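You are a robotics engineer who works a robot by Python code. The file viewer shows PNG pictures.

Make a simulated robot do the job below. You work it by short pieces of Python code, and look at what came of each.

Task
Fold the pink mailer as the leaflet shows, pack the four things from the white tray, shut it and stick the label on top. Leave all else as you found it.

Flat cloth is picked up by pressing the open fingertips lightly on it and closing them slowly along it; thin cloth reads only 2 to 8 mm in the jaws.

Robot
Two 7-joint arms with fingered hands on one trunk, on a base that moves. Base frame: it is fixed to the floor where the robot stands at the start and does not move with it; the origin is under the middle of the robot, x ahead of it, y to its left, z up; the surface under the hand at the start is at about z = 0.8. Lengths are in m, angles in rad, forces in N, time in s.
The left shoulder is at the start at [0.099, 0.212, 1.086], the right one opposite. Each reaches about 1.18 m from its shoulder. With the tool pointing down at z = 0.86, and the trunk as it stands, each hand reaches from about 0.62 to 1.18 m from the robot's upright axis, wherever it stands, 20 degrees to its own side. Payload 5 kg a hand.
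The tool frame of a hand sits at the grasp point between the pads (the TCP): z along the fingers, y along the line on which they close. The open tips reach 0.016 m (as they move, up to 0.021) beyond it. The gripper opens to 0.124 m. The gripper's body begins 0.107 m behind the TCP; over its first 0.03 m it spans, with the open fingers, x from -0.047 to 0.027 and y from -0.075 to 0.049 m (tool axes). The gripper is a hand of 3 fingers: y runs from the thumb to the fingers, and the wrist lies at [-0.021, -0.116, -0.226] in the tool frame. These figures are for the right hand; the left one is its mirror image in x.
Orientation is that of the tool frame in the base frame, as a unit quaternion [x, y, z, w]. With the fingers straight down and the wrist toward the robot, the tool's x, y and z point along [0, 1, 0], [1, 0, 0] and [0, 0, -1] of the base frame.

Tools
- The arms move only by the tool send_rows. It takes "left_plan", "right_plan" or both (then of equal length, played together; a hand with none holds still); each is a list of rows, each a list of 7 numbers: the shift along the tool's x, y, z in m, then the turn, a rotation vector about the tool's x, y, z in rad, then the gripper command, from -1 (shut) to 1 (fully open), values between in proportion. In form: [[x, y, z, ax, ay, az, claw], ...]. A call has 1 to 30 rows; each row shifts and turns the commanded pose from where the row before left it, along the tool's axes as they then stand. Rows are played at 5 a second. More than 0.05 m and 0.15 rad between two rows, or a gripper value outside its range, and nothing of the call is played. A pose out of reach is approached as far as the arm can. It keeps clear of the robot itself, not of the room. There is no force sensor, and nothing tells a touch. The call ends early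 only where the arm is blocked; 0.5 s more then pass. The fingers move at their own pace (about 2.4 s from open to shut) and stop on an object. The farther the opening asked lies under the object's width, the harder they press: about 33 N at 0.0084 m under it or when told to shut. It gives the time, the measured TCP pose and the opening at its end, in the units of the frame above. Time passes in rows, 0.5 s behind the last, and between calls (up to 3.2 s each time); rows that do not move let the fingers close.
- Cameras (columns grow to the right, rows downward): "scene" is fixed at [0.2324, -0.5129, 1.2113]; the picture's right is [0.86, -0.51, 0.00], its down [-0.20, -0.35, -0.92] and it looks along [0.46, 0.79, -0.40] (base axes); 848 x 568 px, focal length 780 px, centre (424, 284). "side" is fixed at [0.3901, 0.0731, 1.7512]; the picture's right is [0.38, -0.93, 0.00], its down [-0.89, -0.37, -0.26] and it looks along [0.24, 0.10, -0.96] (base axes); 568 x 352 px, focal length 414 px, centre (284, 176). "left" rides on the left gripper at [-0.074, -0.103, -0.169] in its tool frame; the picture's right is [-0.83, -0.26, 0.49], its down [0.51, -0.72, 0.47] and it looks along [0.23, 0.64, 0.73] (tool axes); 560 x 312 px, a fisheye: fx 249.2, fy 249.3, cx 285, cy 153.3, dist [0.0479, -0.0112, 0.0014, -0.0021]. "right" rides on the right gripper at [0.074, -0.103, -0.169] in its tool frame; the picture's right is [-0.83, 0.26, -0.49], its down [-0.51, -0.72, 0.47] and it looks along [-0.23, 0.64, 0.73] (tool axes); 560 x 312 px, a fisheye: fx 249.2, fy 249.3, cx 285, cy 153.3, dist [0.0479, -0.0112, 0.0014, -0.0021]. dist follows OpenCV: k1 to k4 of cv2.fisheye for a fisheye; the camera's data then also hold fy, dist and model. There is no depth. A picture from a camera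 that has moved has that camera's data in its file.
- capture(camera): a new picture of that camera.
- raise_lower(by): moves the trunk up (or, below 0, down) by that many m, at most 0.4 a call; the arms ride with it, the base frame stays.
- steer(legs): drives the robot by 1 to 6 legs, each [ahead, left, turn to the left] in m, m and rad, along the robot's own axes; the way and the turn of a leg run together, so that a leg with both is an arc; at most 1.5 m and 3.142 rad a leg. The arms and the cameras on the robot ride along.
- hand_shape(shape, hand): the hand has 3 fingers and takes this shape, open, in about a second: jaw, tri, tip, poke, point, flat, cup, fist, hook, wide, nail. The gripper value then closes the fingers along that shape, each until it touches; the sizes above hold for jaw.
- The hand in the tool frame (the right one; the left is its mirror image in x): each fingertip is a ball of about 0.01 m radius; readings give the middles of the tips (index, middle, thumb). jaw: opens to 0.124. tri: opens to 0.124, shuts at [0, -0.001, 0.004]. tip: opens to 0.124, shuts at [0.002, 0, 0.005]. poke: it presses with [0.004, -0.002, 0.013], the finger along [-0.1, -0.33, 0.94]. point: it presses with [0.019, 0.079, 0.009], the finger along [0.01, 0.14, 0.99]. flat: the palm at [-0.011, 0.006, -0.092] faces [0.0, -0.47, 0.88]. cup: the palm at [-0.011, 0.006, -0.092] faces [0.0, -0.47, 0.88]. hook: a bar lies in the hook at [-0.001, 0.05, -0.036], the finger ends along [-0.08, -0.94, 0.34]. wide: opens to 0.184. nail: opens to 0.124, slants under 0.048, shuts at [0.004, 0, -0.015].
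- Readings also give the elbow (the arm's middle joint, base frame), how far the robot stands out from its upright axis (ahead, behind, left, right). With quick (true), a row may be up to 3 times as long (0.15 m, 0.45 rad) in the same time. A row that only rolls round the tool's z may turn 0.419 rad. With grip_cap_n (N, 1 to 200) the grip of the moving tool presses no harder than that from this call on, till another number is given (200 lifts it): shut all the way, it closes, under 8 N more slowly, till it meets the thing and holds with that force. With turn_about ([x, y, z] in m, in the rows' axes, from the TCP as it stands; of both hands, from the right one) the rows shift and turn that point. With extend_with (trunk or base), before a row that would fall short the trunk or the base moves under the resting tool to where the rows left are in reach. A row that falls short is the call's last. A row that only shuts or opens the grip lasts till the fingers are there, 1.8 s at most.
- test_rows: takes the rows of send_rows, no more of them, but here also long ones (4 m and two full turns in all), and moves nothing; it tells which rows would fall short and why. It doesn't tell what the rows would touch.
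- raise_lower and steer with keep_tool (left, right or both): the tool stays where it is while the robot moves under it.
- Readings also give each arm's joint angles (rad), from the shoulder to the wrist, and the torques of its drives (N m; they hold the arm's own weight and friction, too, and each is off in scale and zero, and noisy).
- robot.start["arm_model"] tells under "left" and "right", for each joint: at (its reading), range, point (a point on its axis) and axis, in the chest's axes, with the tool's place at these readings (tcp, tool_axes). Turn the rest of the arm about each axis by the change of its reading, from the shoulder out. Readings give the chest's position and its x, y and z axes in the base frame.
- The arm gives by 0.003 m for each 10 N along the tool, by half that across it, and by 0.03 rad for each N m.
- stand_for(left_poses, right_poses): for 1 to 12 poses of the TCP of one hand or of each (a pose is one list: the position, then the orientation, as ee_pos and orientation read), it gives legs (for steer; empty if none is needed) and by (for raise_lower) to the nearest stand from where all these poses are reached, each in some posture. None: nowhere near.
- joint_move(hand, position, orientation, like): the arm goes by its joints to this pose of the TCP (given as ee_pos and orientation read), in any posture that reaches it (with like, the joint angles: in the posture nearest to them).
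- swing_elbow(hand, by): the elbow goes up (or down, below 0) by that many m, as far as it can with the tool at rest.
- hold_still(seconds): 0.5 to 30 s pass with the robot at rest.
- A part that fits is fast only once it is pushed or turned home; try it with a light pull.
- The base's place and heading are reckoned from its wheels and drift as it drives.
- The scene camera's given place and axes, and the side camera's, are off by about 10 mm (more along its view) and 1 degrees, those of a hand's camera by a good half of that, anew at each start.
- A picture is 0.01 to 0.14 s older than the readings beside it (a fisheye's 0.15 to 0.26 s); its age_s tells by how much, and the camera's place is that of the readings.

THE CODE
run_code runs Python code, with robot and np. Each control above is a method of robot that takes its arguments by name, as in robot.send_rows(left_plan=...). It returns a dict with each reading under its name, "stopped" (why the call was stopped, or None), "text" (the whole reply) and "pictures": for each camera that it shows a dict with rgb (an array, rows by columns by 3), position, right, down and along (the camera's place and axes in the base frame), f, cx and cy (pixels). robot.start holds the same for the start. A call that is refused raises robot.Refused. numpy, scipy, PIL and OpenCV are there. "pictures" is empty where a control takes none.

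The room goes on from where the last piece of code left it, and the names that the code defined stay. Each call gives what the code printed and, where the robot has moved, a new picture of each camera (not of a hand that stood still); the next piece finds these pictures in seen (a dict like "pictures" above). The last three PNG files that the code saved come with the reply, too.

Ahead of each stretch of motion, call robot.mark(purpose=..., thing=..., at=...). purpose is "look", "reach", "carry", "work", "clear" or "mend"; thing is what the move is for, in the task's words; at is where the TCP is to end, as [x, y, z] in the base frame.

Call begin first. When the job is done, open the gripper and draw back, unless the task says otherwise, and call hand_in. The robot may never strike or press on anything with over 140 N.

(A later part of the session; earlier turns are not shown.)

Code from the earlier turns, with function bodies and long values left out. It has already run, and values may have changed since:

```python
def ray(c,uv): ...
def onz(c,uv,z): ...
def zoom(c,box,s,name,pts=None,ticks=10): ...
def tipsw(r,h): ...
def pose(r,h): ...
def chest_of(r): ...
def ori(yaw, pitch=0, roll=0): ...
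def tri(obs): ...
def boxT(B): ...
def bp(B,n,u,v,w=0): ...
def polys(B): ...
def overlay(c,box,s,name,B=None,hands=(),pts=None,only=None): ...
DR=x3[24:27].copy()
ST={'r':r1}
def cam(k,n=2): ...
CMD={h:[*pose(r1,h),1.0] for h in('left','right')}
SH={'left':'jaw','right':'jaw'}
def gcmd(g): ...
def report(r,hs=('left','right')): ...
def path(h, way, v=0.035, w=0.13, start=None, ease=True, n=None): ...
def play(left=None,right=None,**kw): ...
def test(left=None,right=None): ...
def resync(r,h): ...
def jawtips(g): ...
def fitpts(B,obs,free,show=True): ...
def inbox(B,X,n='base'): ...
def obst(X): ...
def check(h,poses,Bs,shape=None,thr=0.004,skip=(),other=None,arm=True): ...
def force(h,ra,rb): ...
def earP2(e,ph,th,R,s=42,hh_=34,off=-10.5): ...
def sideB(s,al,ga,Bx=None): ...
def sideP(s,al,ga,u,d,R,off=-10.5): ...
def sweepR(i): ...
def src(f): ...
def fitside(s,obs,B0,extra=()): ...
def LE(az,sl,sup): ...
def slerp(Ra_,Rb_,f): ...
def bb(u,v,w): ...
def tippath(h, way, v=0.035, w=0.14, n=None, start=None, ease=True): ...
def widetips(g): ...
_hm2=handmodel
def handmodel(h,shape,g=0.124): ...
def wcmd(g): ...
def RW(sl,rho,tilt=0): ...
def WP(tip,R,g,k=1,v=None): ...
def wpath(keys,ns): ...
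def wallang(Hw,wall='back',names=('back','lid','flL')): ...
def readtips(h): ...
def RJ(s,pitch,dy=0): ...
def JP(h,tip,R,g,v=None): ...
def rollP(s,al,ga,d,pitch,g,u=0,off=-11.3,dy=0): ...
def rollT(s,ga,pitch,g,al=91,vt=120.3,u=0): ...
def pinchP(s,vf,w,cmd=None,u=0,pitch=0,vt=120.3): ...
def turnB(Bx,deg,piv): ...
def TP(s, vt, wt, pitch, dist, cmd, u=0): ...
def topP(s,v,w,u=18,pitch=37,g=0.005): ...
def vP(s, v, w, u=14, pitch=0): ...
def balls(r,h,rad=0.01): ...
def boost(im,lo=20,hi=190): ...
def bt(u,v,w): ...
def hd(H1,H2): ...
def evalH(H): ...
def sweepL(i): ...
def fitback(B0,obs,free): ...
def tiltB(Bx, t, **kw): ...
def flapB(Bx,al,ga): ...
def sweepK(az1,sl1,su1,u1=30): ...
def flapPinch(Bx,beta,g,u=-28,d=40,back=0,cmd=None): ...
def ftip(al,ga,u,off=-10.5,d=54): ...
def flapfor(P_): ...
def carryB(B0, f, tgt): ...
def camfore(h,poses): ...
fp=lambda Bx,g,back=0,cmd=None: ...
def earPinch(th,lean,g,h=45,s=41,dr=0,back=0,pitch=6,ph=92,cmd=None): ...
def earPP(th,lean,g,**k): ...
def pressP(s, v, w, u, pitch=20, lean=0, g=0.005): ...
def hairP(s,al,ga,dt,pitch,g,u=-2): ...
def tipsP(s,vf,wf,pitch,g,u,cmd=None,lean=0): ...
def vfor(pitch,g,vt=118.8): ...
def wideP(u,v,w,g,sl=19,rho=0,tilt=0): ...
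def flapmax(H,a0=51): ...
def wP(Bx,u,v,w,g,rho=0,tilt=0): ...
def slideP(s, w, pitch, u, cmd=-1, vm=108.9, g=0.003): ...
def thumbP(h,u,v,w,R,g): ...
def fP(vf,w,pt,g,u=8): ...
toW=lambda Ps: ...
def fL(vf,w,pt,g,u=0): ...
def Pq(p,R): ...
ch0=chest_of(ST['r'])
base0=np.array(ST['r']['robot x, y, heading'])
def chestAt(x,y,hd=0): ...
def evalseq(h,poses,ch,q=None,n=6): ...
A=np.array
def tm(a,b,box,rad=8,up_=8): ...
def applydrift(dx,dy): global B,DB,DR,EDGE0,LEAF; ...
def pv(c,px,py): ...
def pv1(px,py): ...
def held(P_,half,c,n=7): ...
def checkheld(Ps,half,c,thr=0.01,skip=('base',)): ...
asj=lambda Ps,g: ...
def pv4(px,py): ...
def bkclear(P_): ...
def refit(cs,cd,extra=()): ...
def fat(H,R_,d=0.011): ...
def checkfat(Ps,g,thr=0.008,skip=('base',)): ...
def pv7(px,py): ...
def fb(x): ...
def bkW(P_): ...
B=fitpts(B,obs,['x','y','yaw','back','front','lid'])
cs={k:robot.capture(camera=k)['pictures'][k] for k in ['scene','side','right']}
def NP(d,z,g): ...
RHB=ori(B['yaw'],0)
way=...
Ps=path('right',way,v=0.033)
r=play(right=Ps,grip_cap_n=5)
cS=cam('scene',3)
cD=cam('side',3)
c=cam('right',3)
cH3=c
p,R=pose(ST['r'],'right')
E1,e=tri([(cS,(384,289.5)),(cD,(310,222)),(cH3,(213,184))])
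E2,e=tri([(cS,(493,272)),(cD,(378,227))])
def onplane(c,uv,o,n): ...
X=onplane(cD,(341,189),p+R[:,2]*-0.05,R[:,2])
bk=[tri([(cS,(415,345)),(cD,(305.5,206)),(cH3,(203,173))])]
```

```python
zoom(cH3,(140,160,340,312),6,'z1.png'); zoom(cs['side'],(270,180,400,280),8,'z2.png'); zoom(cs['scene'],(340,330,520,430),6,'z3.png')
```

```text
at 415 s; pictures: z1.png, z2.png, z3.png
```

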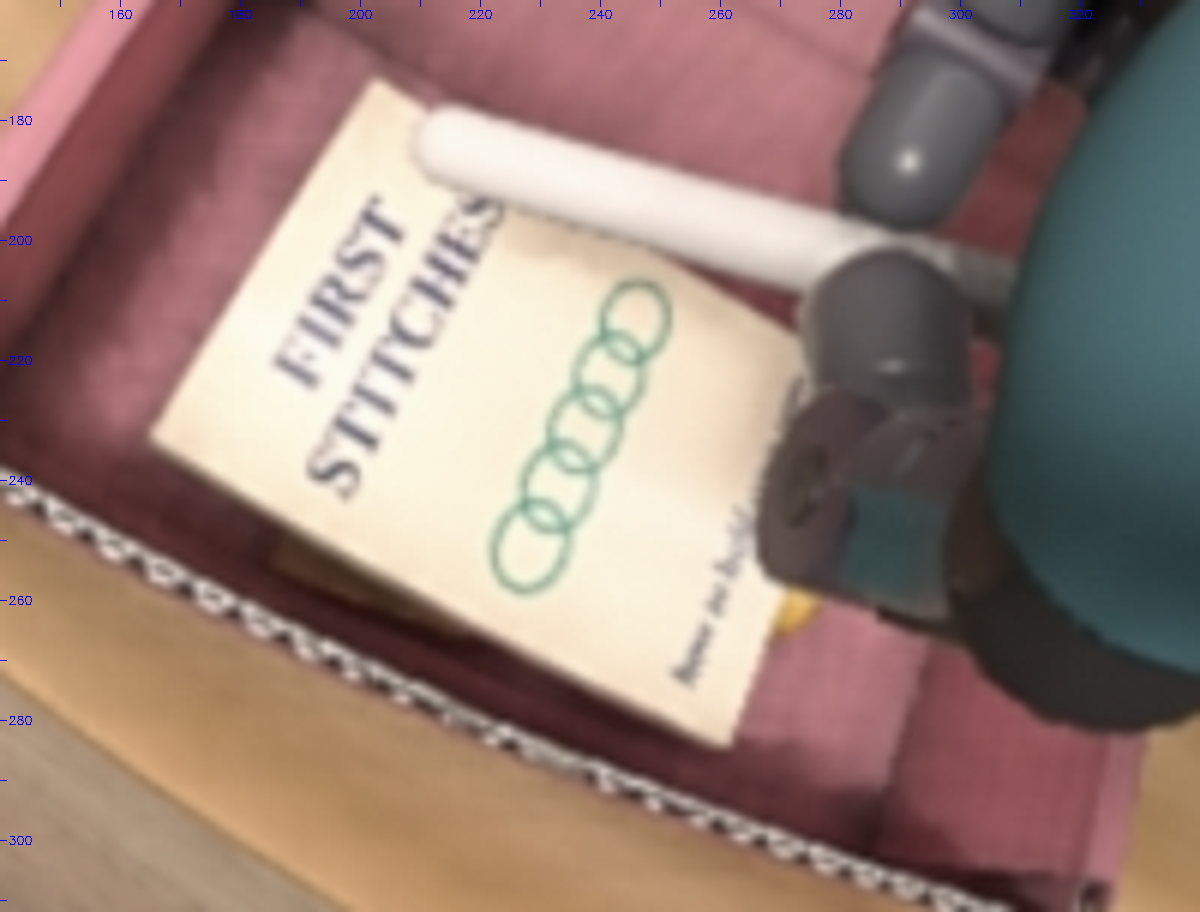

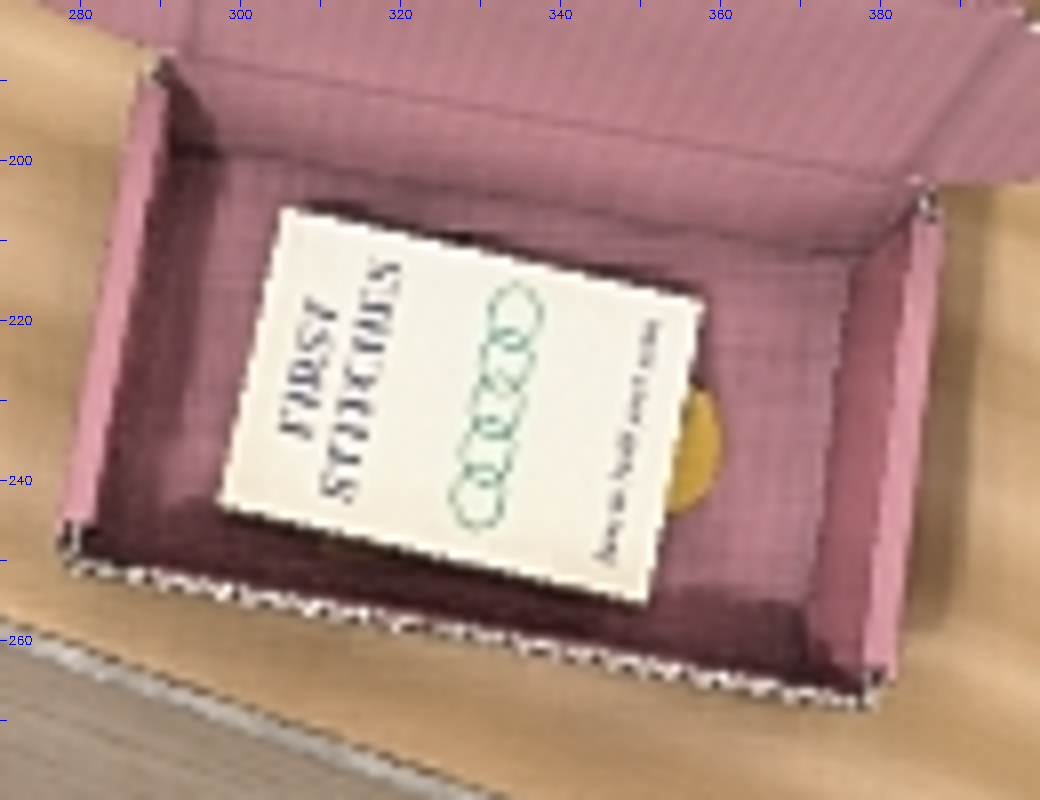

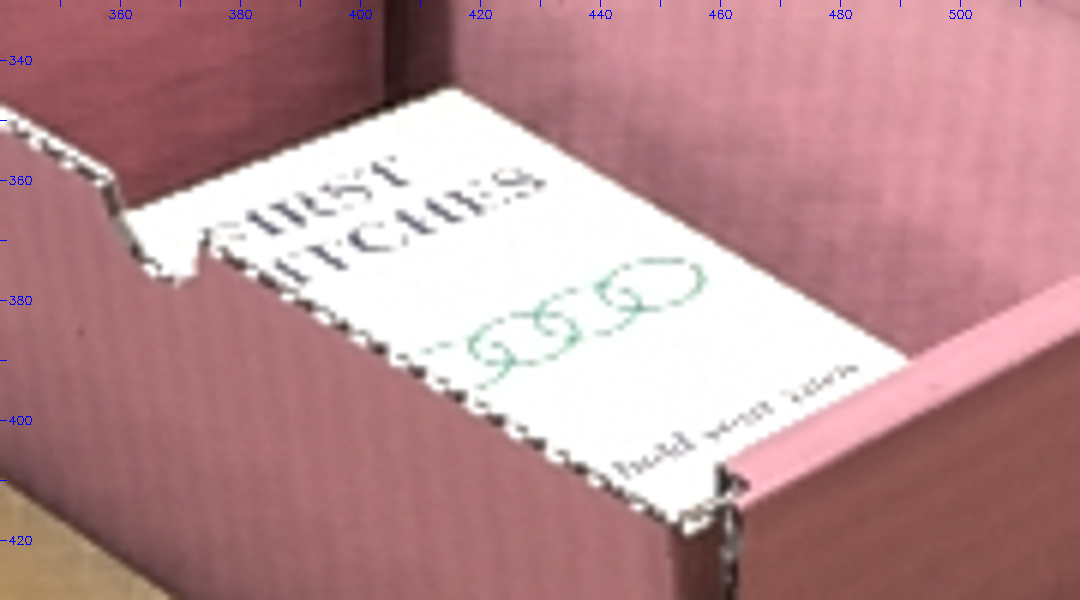

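```python
for nm,o in (('nearL',[(cD,(297.3,242.7)),(cH3,(165,233))]),('nearR',[(cD,(351,255.5)),(cH3,(262,284.5))]),('farL',[(cS,(415,344.5)),(cD,(305.3,206)),(cH3,(202.5,172.8))]),('ring far',[(cS,(449,377)),(cD,(334.3,219)),(cH3,(246,213.3))]),('ring mid',[(cS,(427,386)),(cD,(332,231)),(cH3,(236.5,231.5))])):
    X,e=tri(o); print(nm,np.round(inbox(B,X),1),e)
for uv in((184,253),(215,266.5),(200,261)):
    print([np.round(inbox(B,onz(cH3,uv,0.8006+w)[0])) for w in(0.004,0.010,0.016)])
overlay(cH3,(100,100,340,312),4.5,'z1.png',B=B,only=['base','front','back','inL','inR'])
```

```text
nearL [-42.7  68.8  19.4] [0.2, 0.3]
nearR [-50.2 -50.4  28.4] [0.2, 0.4]
farL [40.8 64.8 25.3] [0.1, 0.2, 0.4]
ring far [22.6 -3.8 24.9] [0.1, 0.2, 0.4]
ring mid [-4.1 -2.2 25.2] [0.6, 0.2, 0.4]
[array([-49.,  40.,   3.]), array([-50.,  40.,   9.]), array([-51.,  41.,  15.])]
[array([-47.,   1.,   3.]), array([-48.,   2.,   9.]), array([-50.,   4.,  15.])]
[array([-49.,  20.,   3.]), array([-50.,  20.,   9.]), array([-51.,  21.,  15.])]
at 415 s; pictures: z1.png
```

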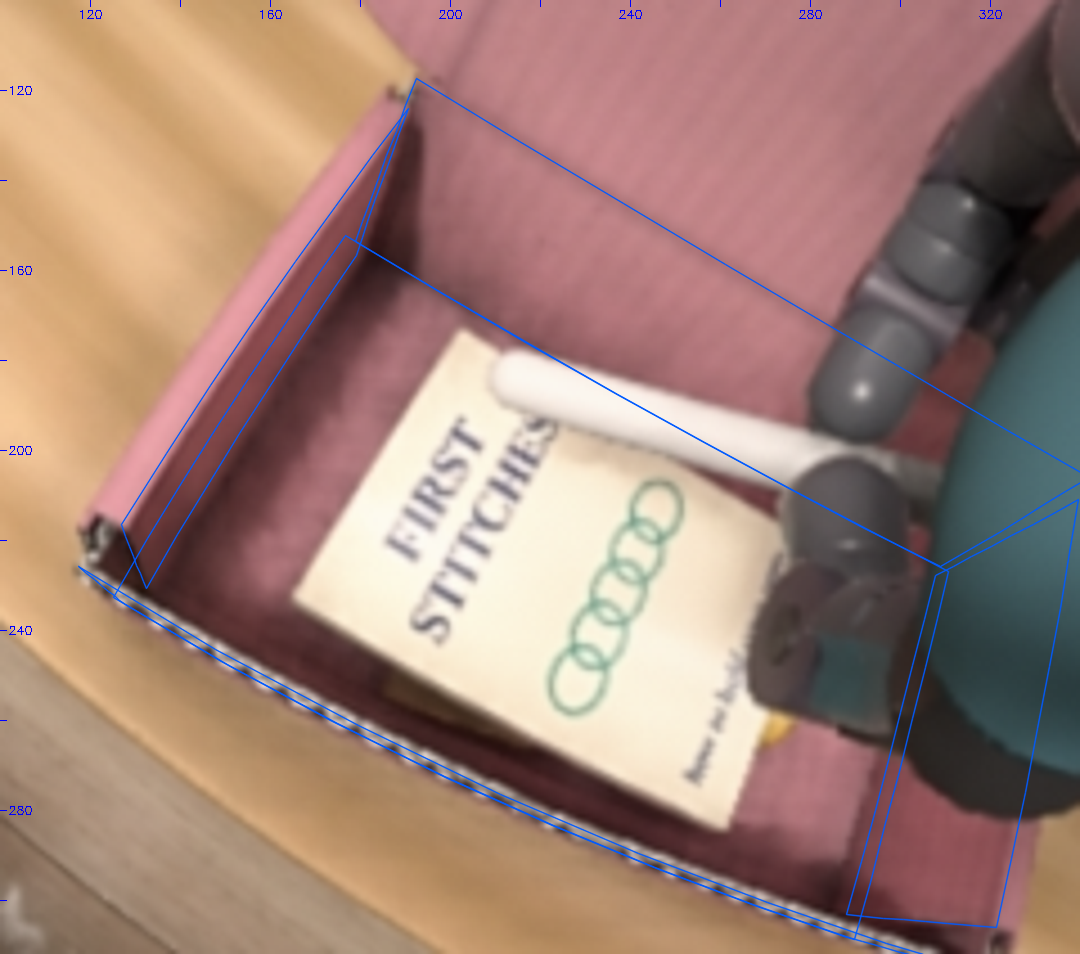

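```python
ra=ST['r']
way=[(bb(0,1,85),RHB,-1.0,0.02),(bb(0.5,2,52),RHB,-1.0,0.014),(bb(0.5,3,25.5),RHB,-1.0,0.008)]
Ps=path('right',way)
print(len(Ps))
robot.mark(purpose='carry',thing='crochet hook',at=[float(v) for v in Ps[-1][0]])
r=play(right=Ps,grip_cap_n=5)
print(force('right',ra,r),inbox(B,tipsw(r,'right')),r['right_fingertips'])
cS=cam('scene',3); c=cam('right',3); cH4=c
overlay(cS,(280,220,620,450),3,'z1.png',B=B,only=['front','back']); overlay(c,(120,100,400,312),4,'z2.png',pts=tipsw(r,'right'))
```

```text
9
right p [0.5394 0.0262 0.8267] err mm [-1.4  1.3 -0.6] deg [ 0.2  0.  -0. ] w 0.0039 q [ 2.07  0.17 -1.53  1.96  0.81 -1.62  1.54] tq [54.3, -1.09, 19.1, 2.53, -0.92, 0.31, 0.1]
t 417.3 stopped None chest [-0.0017, -0.1995, 1.099]
[ 0.5 -0.3  0.5] [[ 10.1203  10.1378  39.1188]
 [ -3.1051  -8.8108  94.2619]
 [-14.6819   7.3423  41.9037]] [[0.0056, 0.0107, -0.0142], [-0.0132, -0.0025, -0.0694], [0.0028, -0.0141, -0.017]]
at 417 s; pictures: scene, right, side, z1.png, z2.png
```

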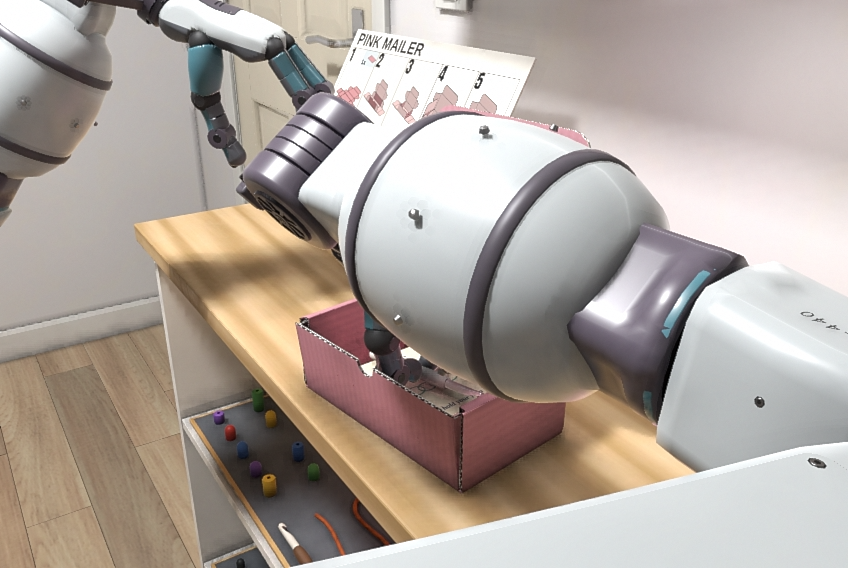

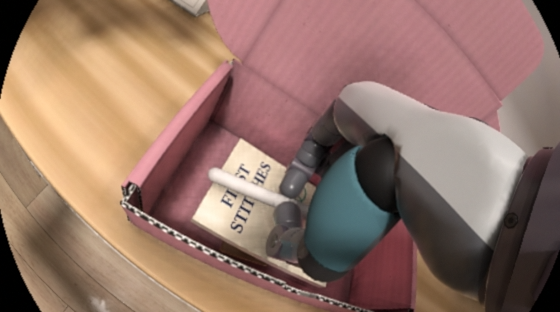

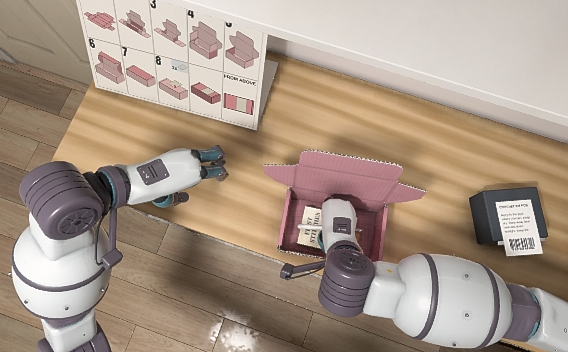

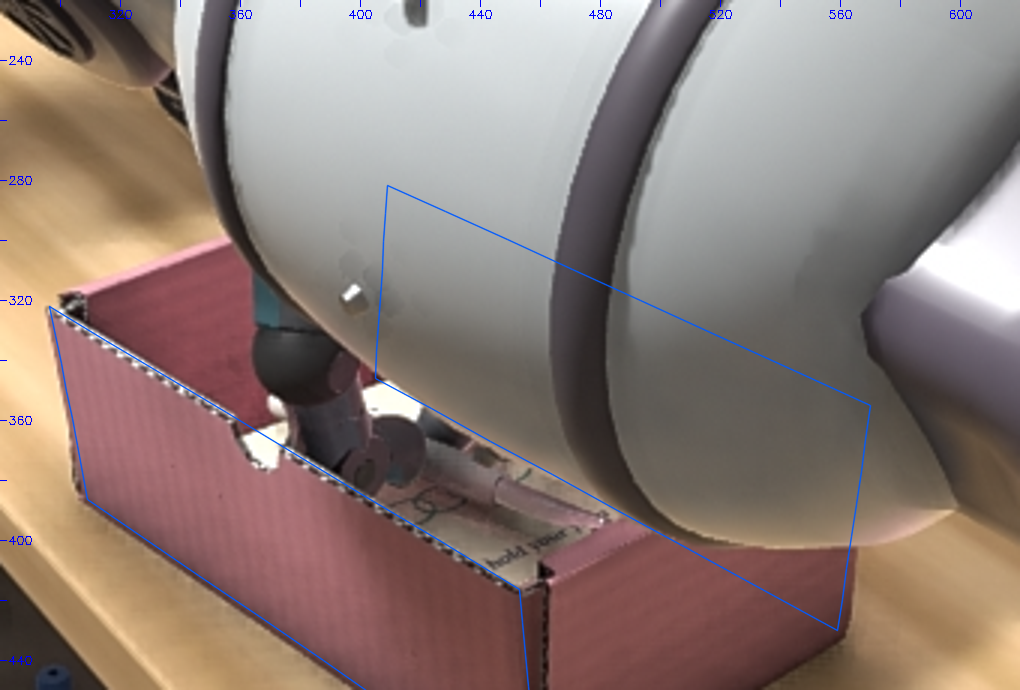

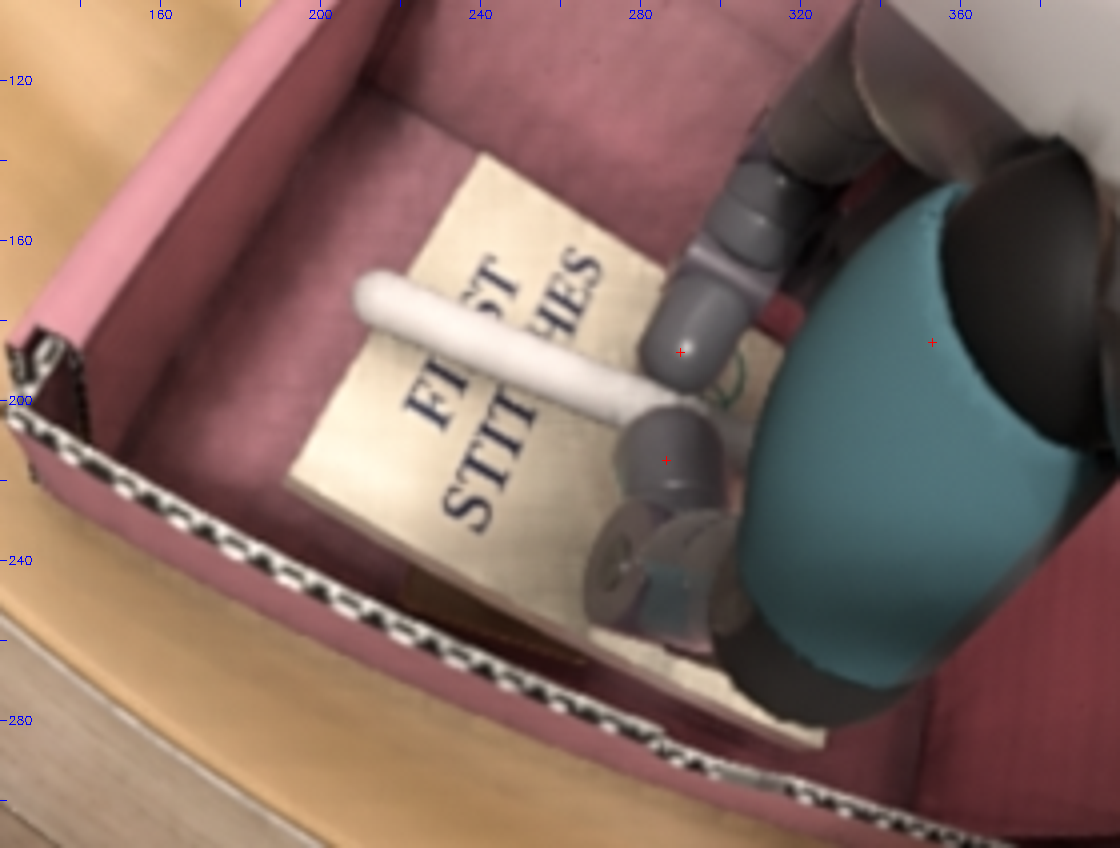

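```python
Ps=[(bb(0.5,3,22),RHB,-1.0),(bb(0.5,3,22),RHB,gcmd(0.016)),(bb(0.5,3,22),RHB,gcmd(0.016))]
Ps+=path('right',[(bb(0.5,3,42),RHB,gcmd(0.016),0.012),(bb(0,0,110),RHB,gcmd(0.016),0.03),(bb(-8,-25,135),RHB,gcmd(0.016),0.03)],start=Ps[-1])
robot.mark(purpose='clear',thing='crochet hook',at=[float(v) for v in Ps[-1][0]])
r=play(right=Ps,grip_cap_n=5)
cS=cam('scene',3); c=cam('right',3); cH5=c
overlay(cS,(280,220,620,450),3,'z1.png',B=B,only=['front','back']); overlay(c,(100,100,380,312),4,'z2.png')
```

```text
right p [ 0.5359 -0.0032  0.9367] err mm [-2.3  1.1 -0.1] deg [-0.1  0.2 -0. ] w 0.0165 q [ 2.19  0.21 -1.39  2.    0.98 -1.71  1.48] tq [56.46, 0.22, 18.99, 0.25, -0.79, 0.22, -0.02]
t 420.6 stopped None chest [-0.0014, -0.1991, 1.0985]
at 421 s; pictures: scene, right, side, z1.png, z2.png
```

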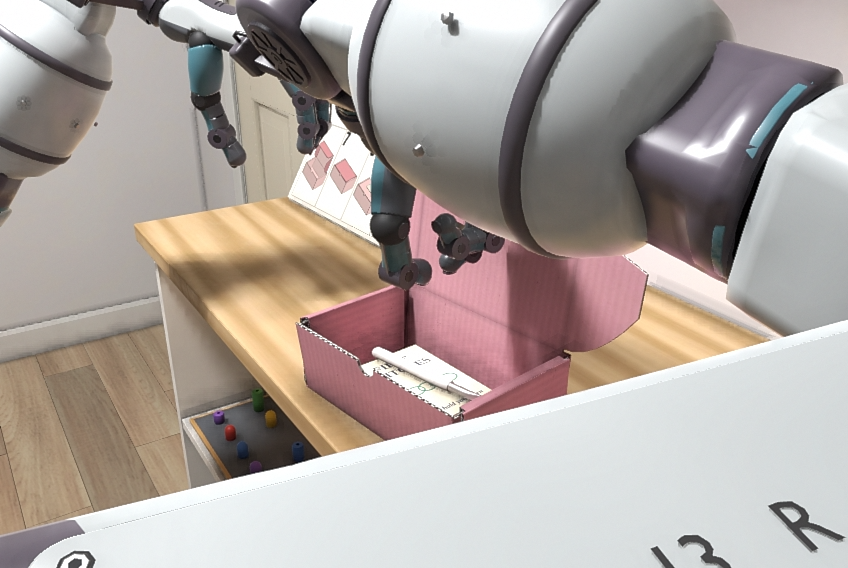

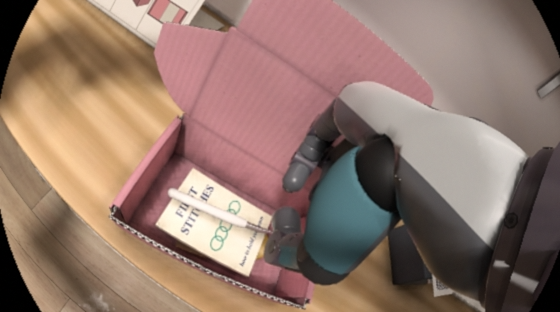

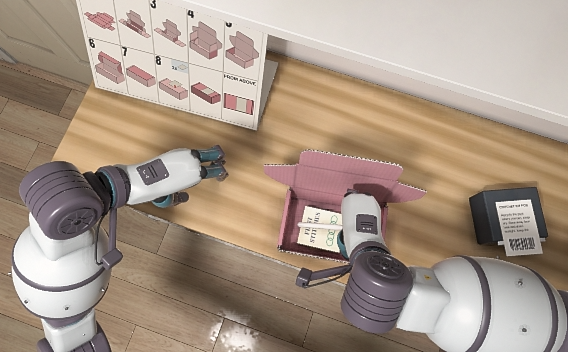

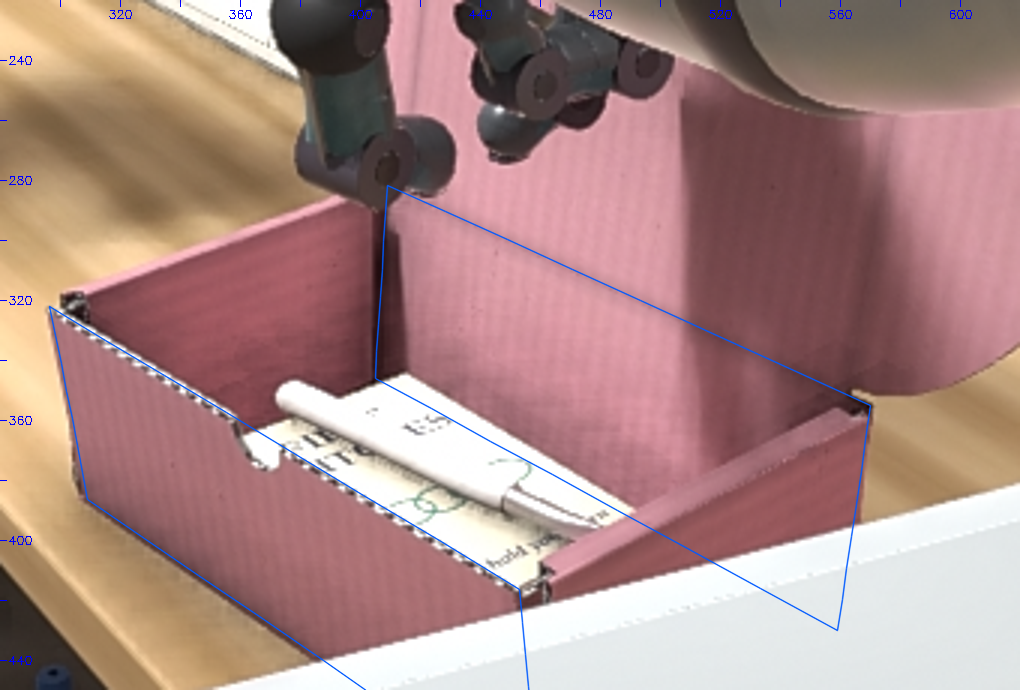

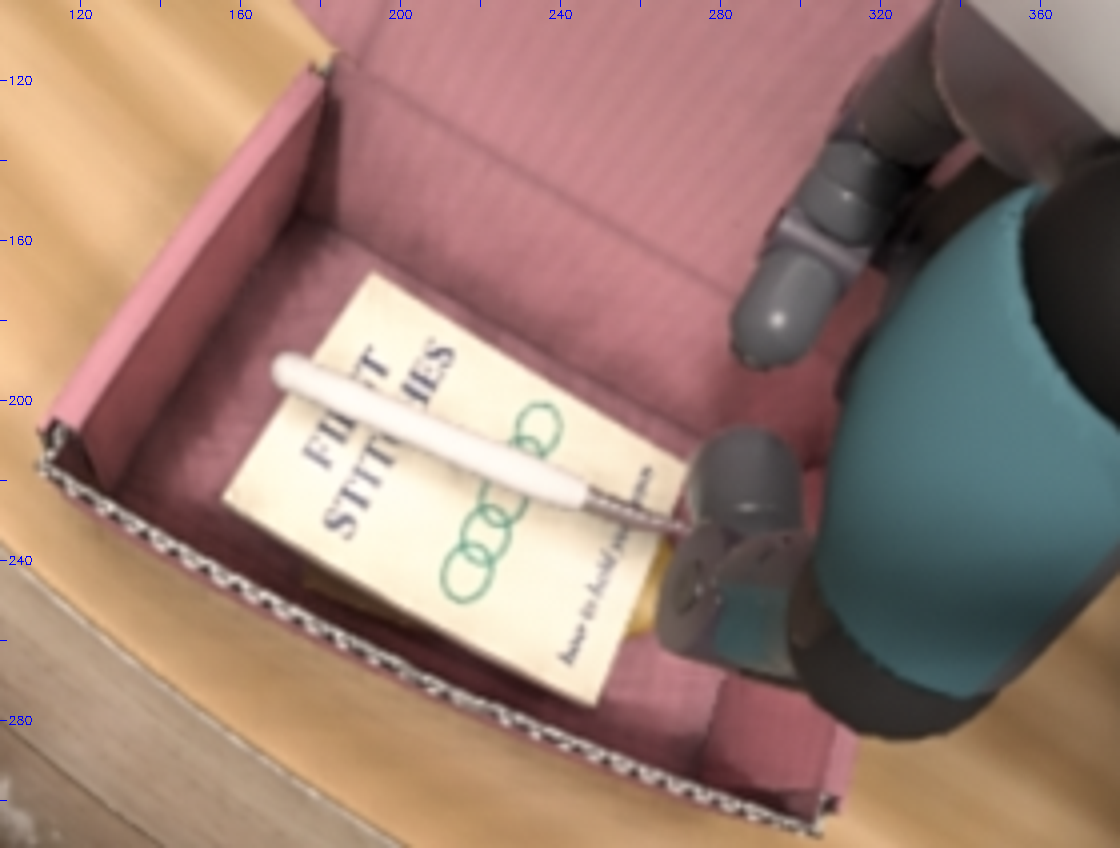

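```python
cD=cam('side',8); cS=cam('scene',4)
zoom(cD,(80,0,280,135),6,'z1.png',ticks=0)
zoom(cD,(460,170,568,270),8,'z2.png')
print(B); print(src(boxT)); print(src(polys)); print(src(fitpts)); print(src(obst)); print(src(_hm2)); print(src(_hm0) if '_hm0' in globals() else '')
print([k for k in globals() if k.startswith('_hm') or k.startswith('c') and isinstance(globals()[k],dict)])
```

```text
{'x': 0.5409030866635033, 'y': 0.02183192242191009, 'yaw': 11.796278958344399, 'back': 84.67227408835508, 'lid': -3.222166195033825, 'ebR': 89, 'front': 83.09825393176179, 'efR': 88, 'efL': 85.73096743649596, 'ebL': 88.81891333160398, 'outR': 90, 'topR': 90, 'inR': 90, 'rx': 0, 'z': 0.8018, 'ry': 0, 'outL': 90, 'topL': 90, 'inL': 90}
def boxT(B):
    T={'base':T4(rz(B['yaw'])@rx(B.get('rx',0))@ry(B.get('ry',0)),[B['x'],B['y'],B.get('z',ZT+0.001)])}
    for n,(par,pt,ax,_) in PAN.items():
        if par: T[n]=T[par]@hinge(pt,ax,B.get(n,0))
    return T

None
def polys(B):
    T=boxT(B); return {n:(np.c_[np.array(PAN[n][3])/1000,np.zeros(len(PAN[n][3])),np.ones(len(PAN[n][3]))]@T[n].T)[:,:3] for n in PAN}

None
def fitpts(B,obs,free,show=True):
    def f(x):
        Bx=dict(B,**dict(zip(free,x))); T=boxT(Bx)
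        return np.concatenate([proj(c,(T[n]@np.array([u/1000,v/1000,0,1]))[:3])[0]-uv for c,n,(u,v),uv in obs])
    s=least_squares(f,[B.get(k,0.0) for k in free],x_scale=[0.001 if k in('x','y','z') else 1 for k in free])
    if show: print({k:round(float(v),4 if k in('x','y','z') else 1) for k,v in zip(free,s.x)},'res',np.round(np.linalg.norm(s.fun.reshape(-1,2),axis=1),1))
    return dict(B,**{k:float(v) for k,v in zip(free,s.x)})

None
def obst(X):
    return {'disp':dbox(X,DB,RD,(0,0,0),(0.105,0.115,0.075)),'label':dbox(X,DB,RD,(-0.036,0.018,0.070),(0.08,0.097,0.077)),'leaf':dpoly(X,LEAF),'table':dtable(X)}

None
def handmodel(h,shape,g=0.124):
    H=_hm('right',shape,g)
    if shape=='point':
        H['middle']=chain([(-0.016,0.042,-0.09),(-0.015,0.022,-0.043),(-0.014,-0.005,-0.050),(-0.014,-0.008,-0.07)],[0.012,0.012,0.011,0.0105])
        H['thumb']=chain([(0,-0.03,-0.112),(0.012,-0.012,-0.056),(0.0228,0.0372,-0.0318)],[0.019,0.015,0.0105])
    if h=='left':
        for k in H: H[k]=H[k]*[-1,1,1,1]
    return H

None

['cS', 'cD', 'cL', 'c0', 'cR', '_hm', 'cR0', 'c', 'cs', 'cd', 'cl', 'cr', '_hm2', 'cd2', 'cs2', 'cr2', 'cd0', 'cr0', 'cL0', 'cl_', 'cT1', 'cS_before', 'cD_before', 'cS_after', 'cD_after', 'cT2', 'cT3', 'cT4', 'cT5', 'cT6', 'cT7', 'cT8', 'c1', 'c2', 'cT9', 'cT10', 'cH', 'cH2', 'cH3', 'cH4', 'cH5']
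at 421 s; pictures: z1.png, z2.png
```

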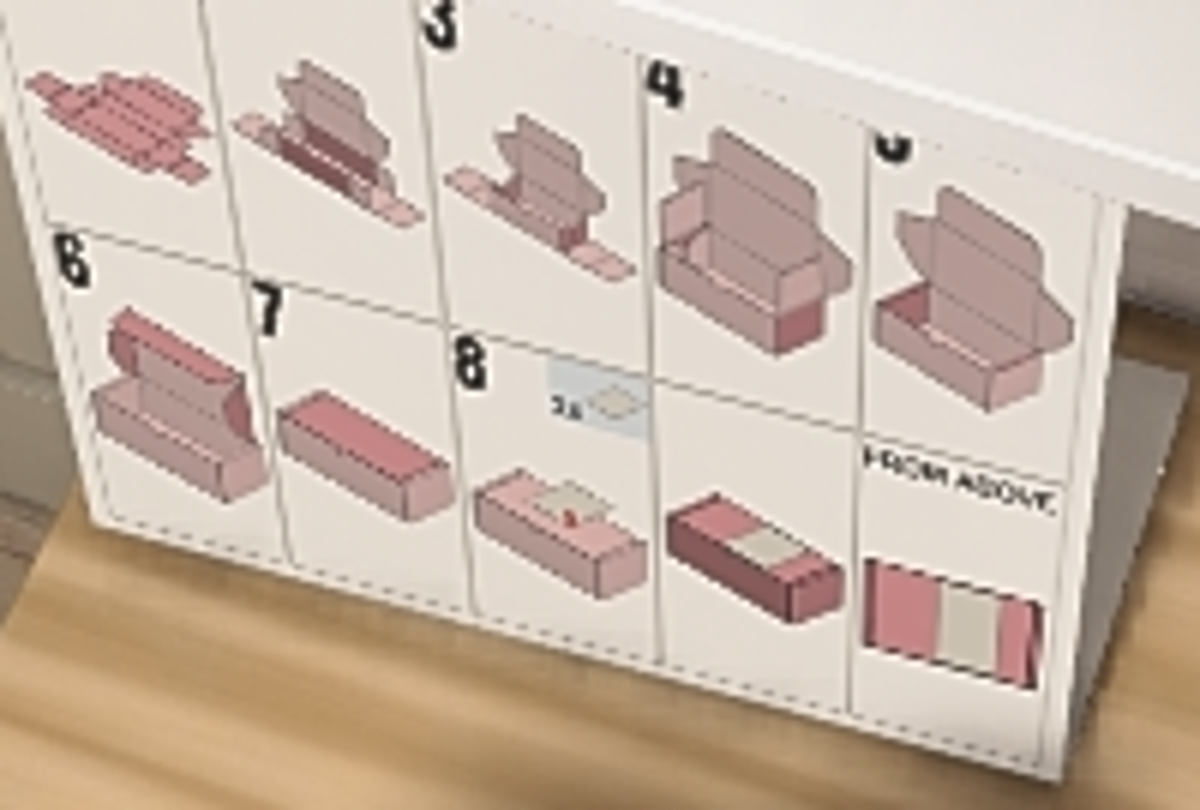

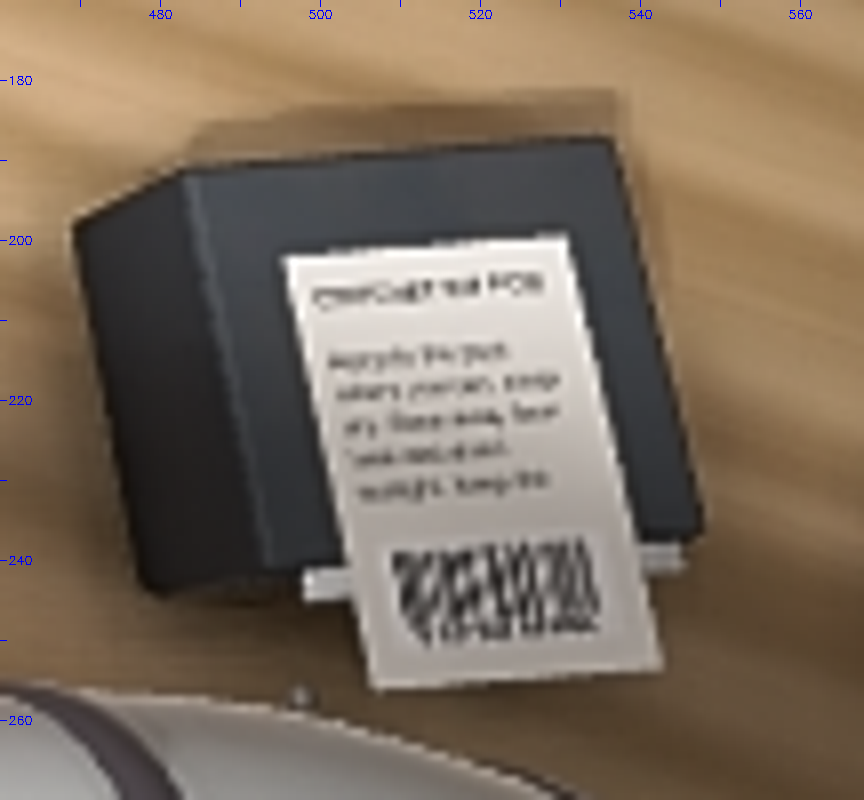

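```python
def lidF(Bx=None):
    T=boxT(Bx or B)['lid']; return T[:3,0],T[:3,1],T[:3,2]   # s, v, n(inner)
def lp(s,v,n,Bx=None): return bp(Bx or B,'lid',134.7+s,v,n)
def gc(h,g): return wcmd(g) if SH[h]=='wide' else gcmd(g)
def RS(h,sig=25,az=0,Bx=None):
    sh,vh,nh=lidF(Bx); sg=1 if h=='left' else -1; s_,a_=np.radians(sig),np.radians(az)
    lat=-sg*vh*np.cos(a_)-nh*np.sin(a_); y=-nh*np.cos(a_)+sg*vh*np.sin(a_)
    z=lat*np.cos(s_)-sh*np.sin(s_); return np.c_[np.cross(y,z),y,z]
def TH(h,tip,R,g,v=None,cmd=None):
    t=jawtips(g)[2]; return (tip-R@t,R,gc(h,g) if cmd is None else cmd)+((v,) if v else ())
def flapTip(h,phi,d=40,s=74,r=12.5,Bx=None):
    sg=1 if h=='left' else -1; f=np.radians(phi)
    return lp(s,sg*(96.7+d*np.cos(f)+r*np.sin(f)),d*np.sin(f)-r*np.cos(f),Bx)
def topP(h,v,s=107,g=0.04,pitch=0,n=0,Bx=None):
    R=ori((Bx or B)['yaw'],pitch); return (lp(s,v,n,Bx)-R[:,2]*0.005,R,gc(h,g))
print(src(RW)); print(ch0,base0,chest_of(ST['r']))
SH['right']='jaw'
for nm,ch in (('here',chest_of(ST['r'])),('old',chestAt(-0.277,0)),('mid',chestAt(-0.2,-0.05))):
  for dz in (0,0.12):
    c_=(ch[0]+[0,0,dz],ch[1]); print('==',nm,dz)
    sR=[tuple(CMD['right']),TH('right',flapTip('right',0),RS('right'),0.055),TH('right',flapTip('right',175),RS('right'),0.01),topP('right',10),topP('right',20,s=170,n=0),topP('right',20,s=125,n=85),(bb(-20,0,105),ori(B['yaw'],15),0)]
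    sL=[tuple(CMD['left']),topP('left',-10),TH('left',flapTip('left',0),RS('left'),0.055),TH('left',flapTip('left',175),RS('left'),0.01),(bb(0,80,45),RW(19),0)]
    for h,s_ in (('right',sR),('left',sL)):
        print(h,[(a,b,c[3]) for a,b,c in evalseq(h,s_,c_)])
SH['right']='nail'
```

```text
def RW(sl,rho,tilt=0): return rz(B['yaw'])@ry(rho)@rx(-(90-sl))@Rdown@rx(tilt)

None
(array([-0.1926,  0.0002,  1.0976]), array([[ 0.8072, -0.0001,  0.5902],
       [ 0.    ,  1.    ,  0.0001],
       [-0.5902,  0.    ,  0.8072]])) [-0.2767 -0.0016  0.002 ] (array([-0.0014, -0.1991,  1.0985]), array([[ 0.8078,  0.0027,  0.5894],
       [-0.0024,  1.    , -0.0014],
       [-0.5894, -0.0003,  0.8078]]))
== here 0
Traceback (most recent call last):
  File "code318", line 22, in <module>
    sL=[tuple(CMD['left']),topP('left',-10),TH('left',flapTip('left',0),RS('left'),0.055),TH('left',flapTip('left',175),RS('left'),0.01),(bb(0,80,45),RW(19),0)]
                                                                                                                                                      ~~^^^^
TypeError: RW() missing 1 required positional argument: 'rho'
at 421 s; pictures: none, as the robot has not moved
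```

```python
SH['right']='jaw'
for nm,ch in (('here',chest_of(ST['r'])),('old',chestAt(-0.277,0)),('mid',chestAt(-0.2,-0.05))):
  for dz in (0,0.12):
    c_=(ch[0]+[0,0,dz],ch[1]); print('==',nm,dz)
    sR=[tuple(CMD['right']),TH('right',flapTip('right',0),RS('right'),0.055),TH('right',flapTip('right',175),RS('right'),0.01),topP('right',10),topP('right',20,s=170,n=0),topP('right',20,s=125,n=85),(bb(-20,0,105),ori(B['yaw'],15),0)]
    sL=[tuple(CMD['left']),topP('left',-10),TH('left',flapTip('left',0),RS('left'),0.055),TH('left',flapTip('left',175),RS('left'),0.01),(bb(0,80,45),RW(19,0),0)]
    for h,s_ in (('right',sR),('left',sL)):
        print(h,[(a,b,c[3]) for a,b,c in evalseq(h,s_,c_)])
SH['right']='nail'
```

```text
== here 0
right [(0, 112, -1.7), (0, 112, -0.7), (0, 112, -0.8), (0, 112, -1.6), (0, 112, -1.5), (0, 112, -1.6), (0, 112, -1.6)]
left [(0, 96, -1.6), (0, 112, -1.9), (0, 112, -0.7), (0, 112, -0.6), (0, 112, -0.5)]
== here 0.12
right [(0, 112, -1.6), (0, 112, -0.6), (0, 112, -0.6), (0, 112, -1.5), (0, 112, -1.5), (0, 112, -1.5), (0, 112, -1.6)]
left [(0, 91, -1.6), (0, 112, -1.9), (0, 112, -1.2), (0, 112, -1.1), (0, 112, -1.0)]
== old 0
right [(0, 112, -1.4), (0, 112, -1.0), (0, 112, -0.9), (0, 112, -1.4), (0, 112, -1.4), (0, 112, -1.5), (0, 112, -1.3)]
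left [(0, 104, -1.7), (0, 112, -1.8), (0, 112, -1.1), (0, 112, -1.1), (0, 112, -0.8)]
== old 0.12
right [(0, 112, -1.3), (0, 112, -1.0), (0, 112, -0.8), (0, 112, -1.3), (0, 112, -1.3), (0, 112, -1.4), (0, 112, -1.2)]
left [(0, 104, -1.5), (0, 112, -1.8), (0, 112, -1.2), (0, 112, -1.2), (0, 112, -0.9)]
== mid 0
right [(0, 112, -1.5), (0, 112, -0.9), (0, 112, -0.8), (0, 112, -1.5), (0, 112, -1.5), (0, 112, -1.5), (0, 112, -1.4)]
left [(0, 105, -1.6), (0, 112, -1.9), (0, 112, -0.9), (0, 112, -1.0), (0, 112, -0.6)]
== mid 0.12
right [(0, 112, -1.4), (0, 112, -0.8), (0, 112, -0.7), (0, 112, -1.4), (0, 112, -1.4), (0, 112, -1.5), (0, 112, -1.4)]
left [(0, 104, -1.5), (0, 112, -1.9), (0, 112, -1.1), (0, 112, -1.1), (0, 112, -0.8)]
at 421 s; pictures: none, as the robot has not moved
```

```python
cS_before=cam('scene',6); cD_before=cam('side',6); r_before=ST['r']
robot.mark(purpose='reach',thing='lid of the pink mailer',at=[float(v) for v in CMD['right'][0]])
r=robot.steer(legs=[[-0.185,0.18,0.0]],keep_tool='both')
print(r['text']); report(r)
cS_after=cam('scene',6); cD_after=cam('side',6); r_after=r
```

```text
time: 426.8
left_ee_pos: [0.4976, 0.2882, 0.998]
left_orientation: [0.884, 0.455, 0.047, 0.093]
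left_grip_width: 0.0597
left_shape: wide
left_fingertips: [[-0.0084, 0.0399, 0.0047], [0.0152, 0.0401, 0.0051], [0.0002, -0.0409, 0.0028]]
left_joint angles: [1.438, 0.808, -0.199, 1.897, 1.229, -1.534, -0.038]
left_joint torques: [30.23, 17.29, 16.27, 6.34, 0.13, 1.84, 0.01]
left_elbow: [0.0988, 0.5381, 0.8815]
right_ee_pos: [0.5335, 0.0002, 0.9364]
right_orientation: [0.632, 0.775, -0.002, 0.001]
right_grip_width: 0.0165
right_shape: nail
right_fingertips: [[0.0051, 0.0176, -0.0143], [-0.0137, -0.004, -0.0568], [0.0031, -0.0185, -0.0153]]
right_joint angles: [2.157, 0.536, -1.354, 1.794, 1.025, -1.435, 1.028]
right_joint torques: [61.18, 0.37, 19.85, 1.05, -0.69, 0.56, -0.05]
right_elbow: [0.2522, -0.4384, 1.0746]
trunk travel left (down, up): [-0.276, 0.288]
robot x, y, heading: [-0.2698, -0.0133, -0.0]
stands out: [0.874, 0.297, 0.647, 0.507]
chest position: [-0.1901, -0.0123, 1.0999]
chest axes: [[0.8079, -0.0057, -0.5893], [0.007, 1.0, -0.0002], [0.5893, -0.004, 0.8079]]
left p [0.4976 0.2882 0.998 ] err mm [-0.9  3.5  0.5] deg [ 0.  -0.  -0.1] w 0.0597 q [ 1.44  0.81 -0.2   1.9   1.23 -1.53 -0.04] tq [30.23, 17.29, 16.27, 6.34, 0.13, 1.84, 0.01]
right p [0.5335 0.0002 0.9364] err mm [-4.7  4.5 -0.4] deg [-0.3  0.1 -0.2] w 0.0165 q [ 2.16  0.54 -1.35  1.79  1.02 -1.44  1.03] tq [61.18, 0.37, 19.85, 1.05, -0.69, 0.56, -0.05]
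t 426.8 stopped None chest [-0.1901, -0.0123, 1.0999]
at 427 s; pictures: scene, right, left, side
```

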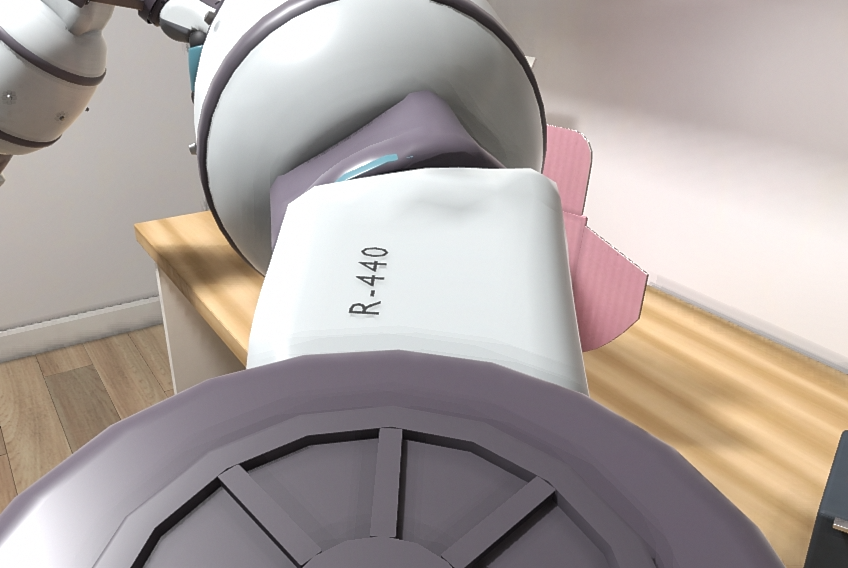

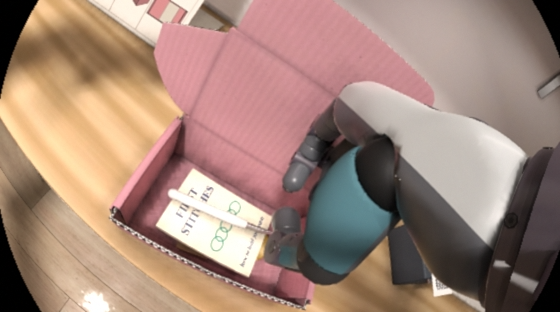

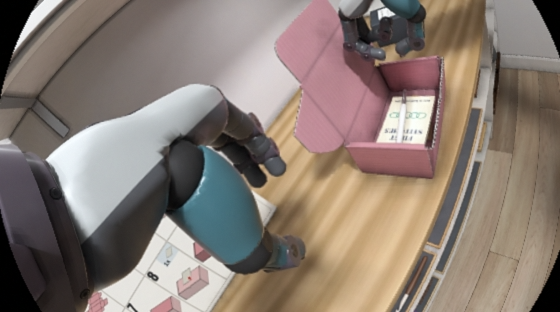

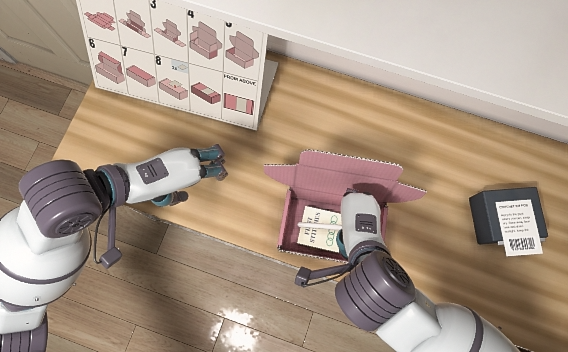

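```python
for h in ('left','right'): resync(r_after,h)
out=[]
for h,box,zz in (('left',(135,145,225,185),1.09),('right',(345,190,385,235),1.05)):
    d,mx=tm(cD_before['rgb'],cD_after['rgb'],box)
    c0_=A([(box[0]+box[2])/2,(box[1]+box[3])/2])
    real=onz(cD_after,c0_+d,zz)[0]-onz(cD_after,c0_,zz)[0]
    pa,Ra=pose(r_before,h); pb,Rb=pose(r_after,h); o=A([0,0,-0.11])
    rep=(pb+Rb@o)-(pa+Ra@o)
    print(h,d,round(mx,3),'real',np.round(real*1000,1),'reported',np.round(rep*1000,1),'drift',np.round((rep-real)*1000,1))
cR=cam('right',4)
for box in((160,170,260,260),(110,110,200,230),(150,15,260,120)):
    d,mx=tm(cH5['rgb'],cR['rgb'],box); c0_=A([(box[0]+box[2])/2,(box[1]+box[3])/2])
    print(d,round(mx,3),np.round((onz(cR,c0_+d,0.84)[0]-onz(cH5,c0_,0.84)[0])*1000,1))
print(DR)
```

```text
left [-0.5   -0.875] 0.987 real [1.1 1.4 0. ] reported [-0.4  3.5  1.8] drift [-1.5  2.1  1.8]
right [-0.625 -0.625] 0.984 real [0.6 1.3 0. ] reported [-2.7  3.7 -0.3] drift [-3.4  2.3 -0.3]
[0.125 0.625] 0.996 [-4.5  2.4  0. ]
[0.125 0.875] 0.997 [-4.4  2.2  0. ]
[-0.125 -0.25 ] 0.99 [-3.6  2.5  0. ]
[-0.0046 -0.002  -0.0011]
at 427 s; pictures: none, as the robot has not moved
```

```python
applydrift(-0.0034,0.0023)
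cD=cam('side',4); cS=cam('scene',4); cR=cam('right',4); cL=cam('left',4)
on=['lid','tuck','flL','flR','front','back']
overlay(cD,(250,140,440,280),5,'z1.png',B=B,only=on); overlay(cR,(90,0,450,312),3,'z2.png',B=B,only=on); overlay(cL,(250,0,470,200),4.5,'z3.png',B=B,only=on)
```

```text
at 427 s; pictures: z1.png, z2.png, z3.png
```

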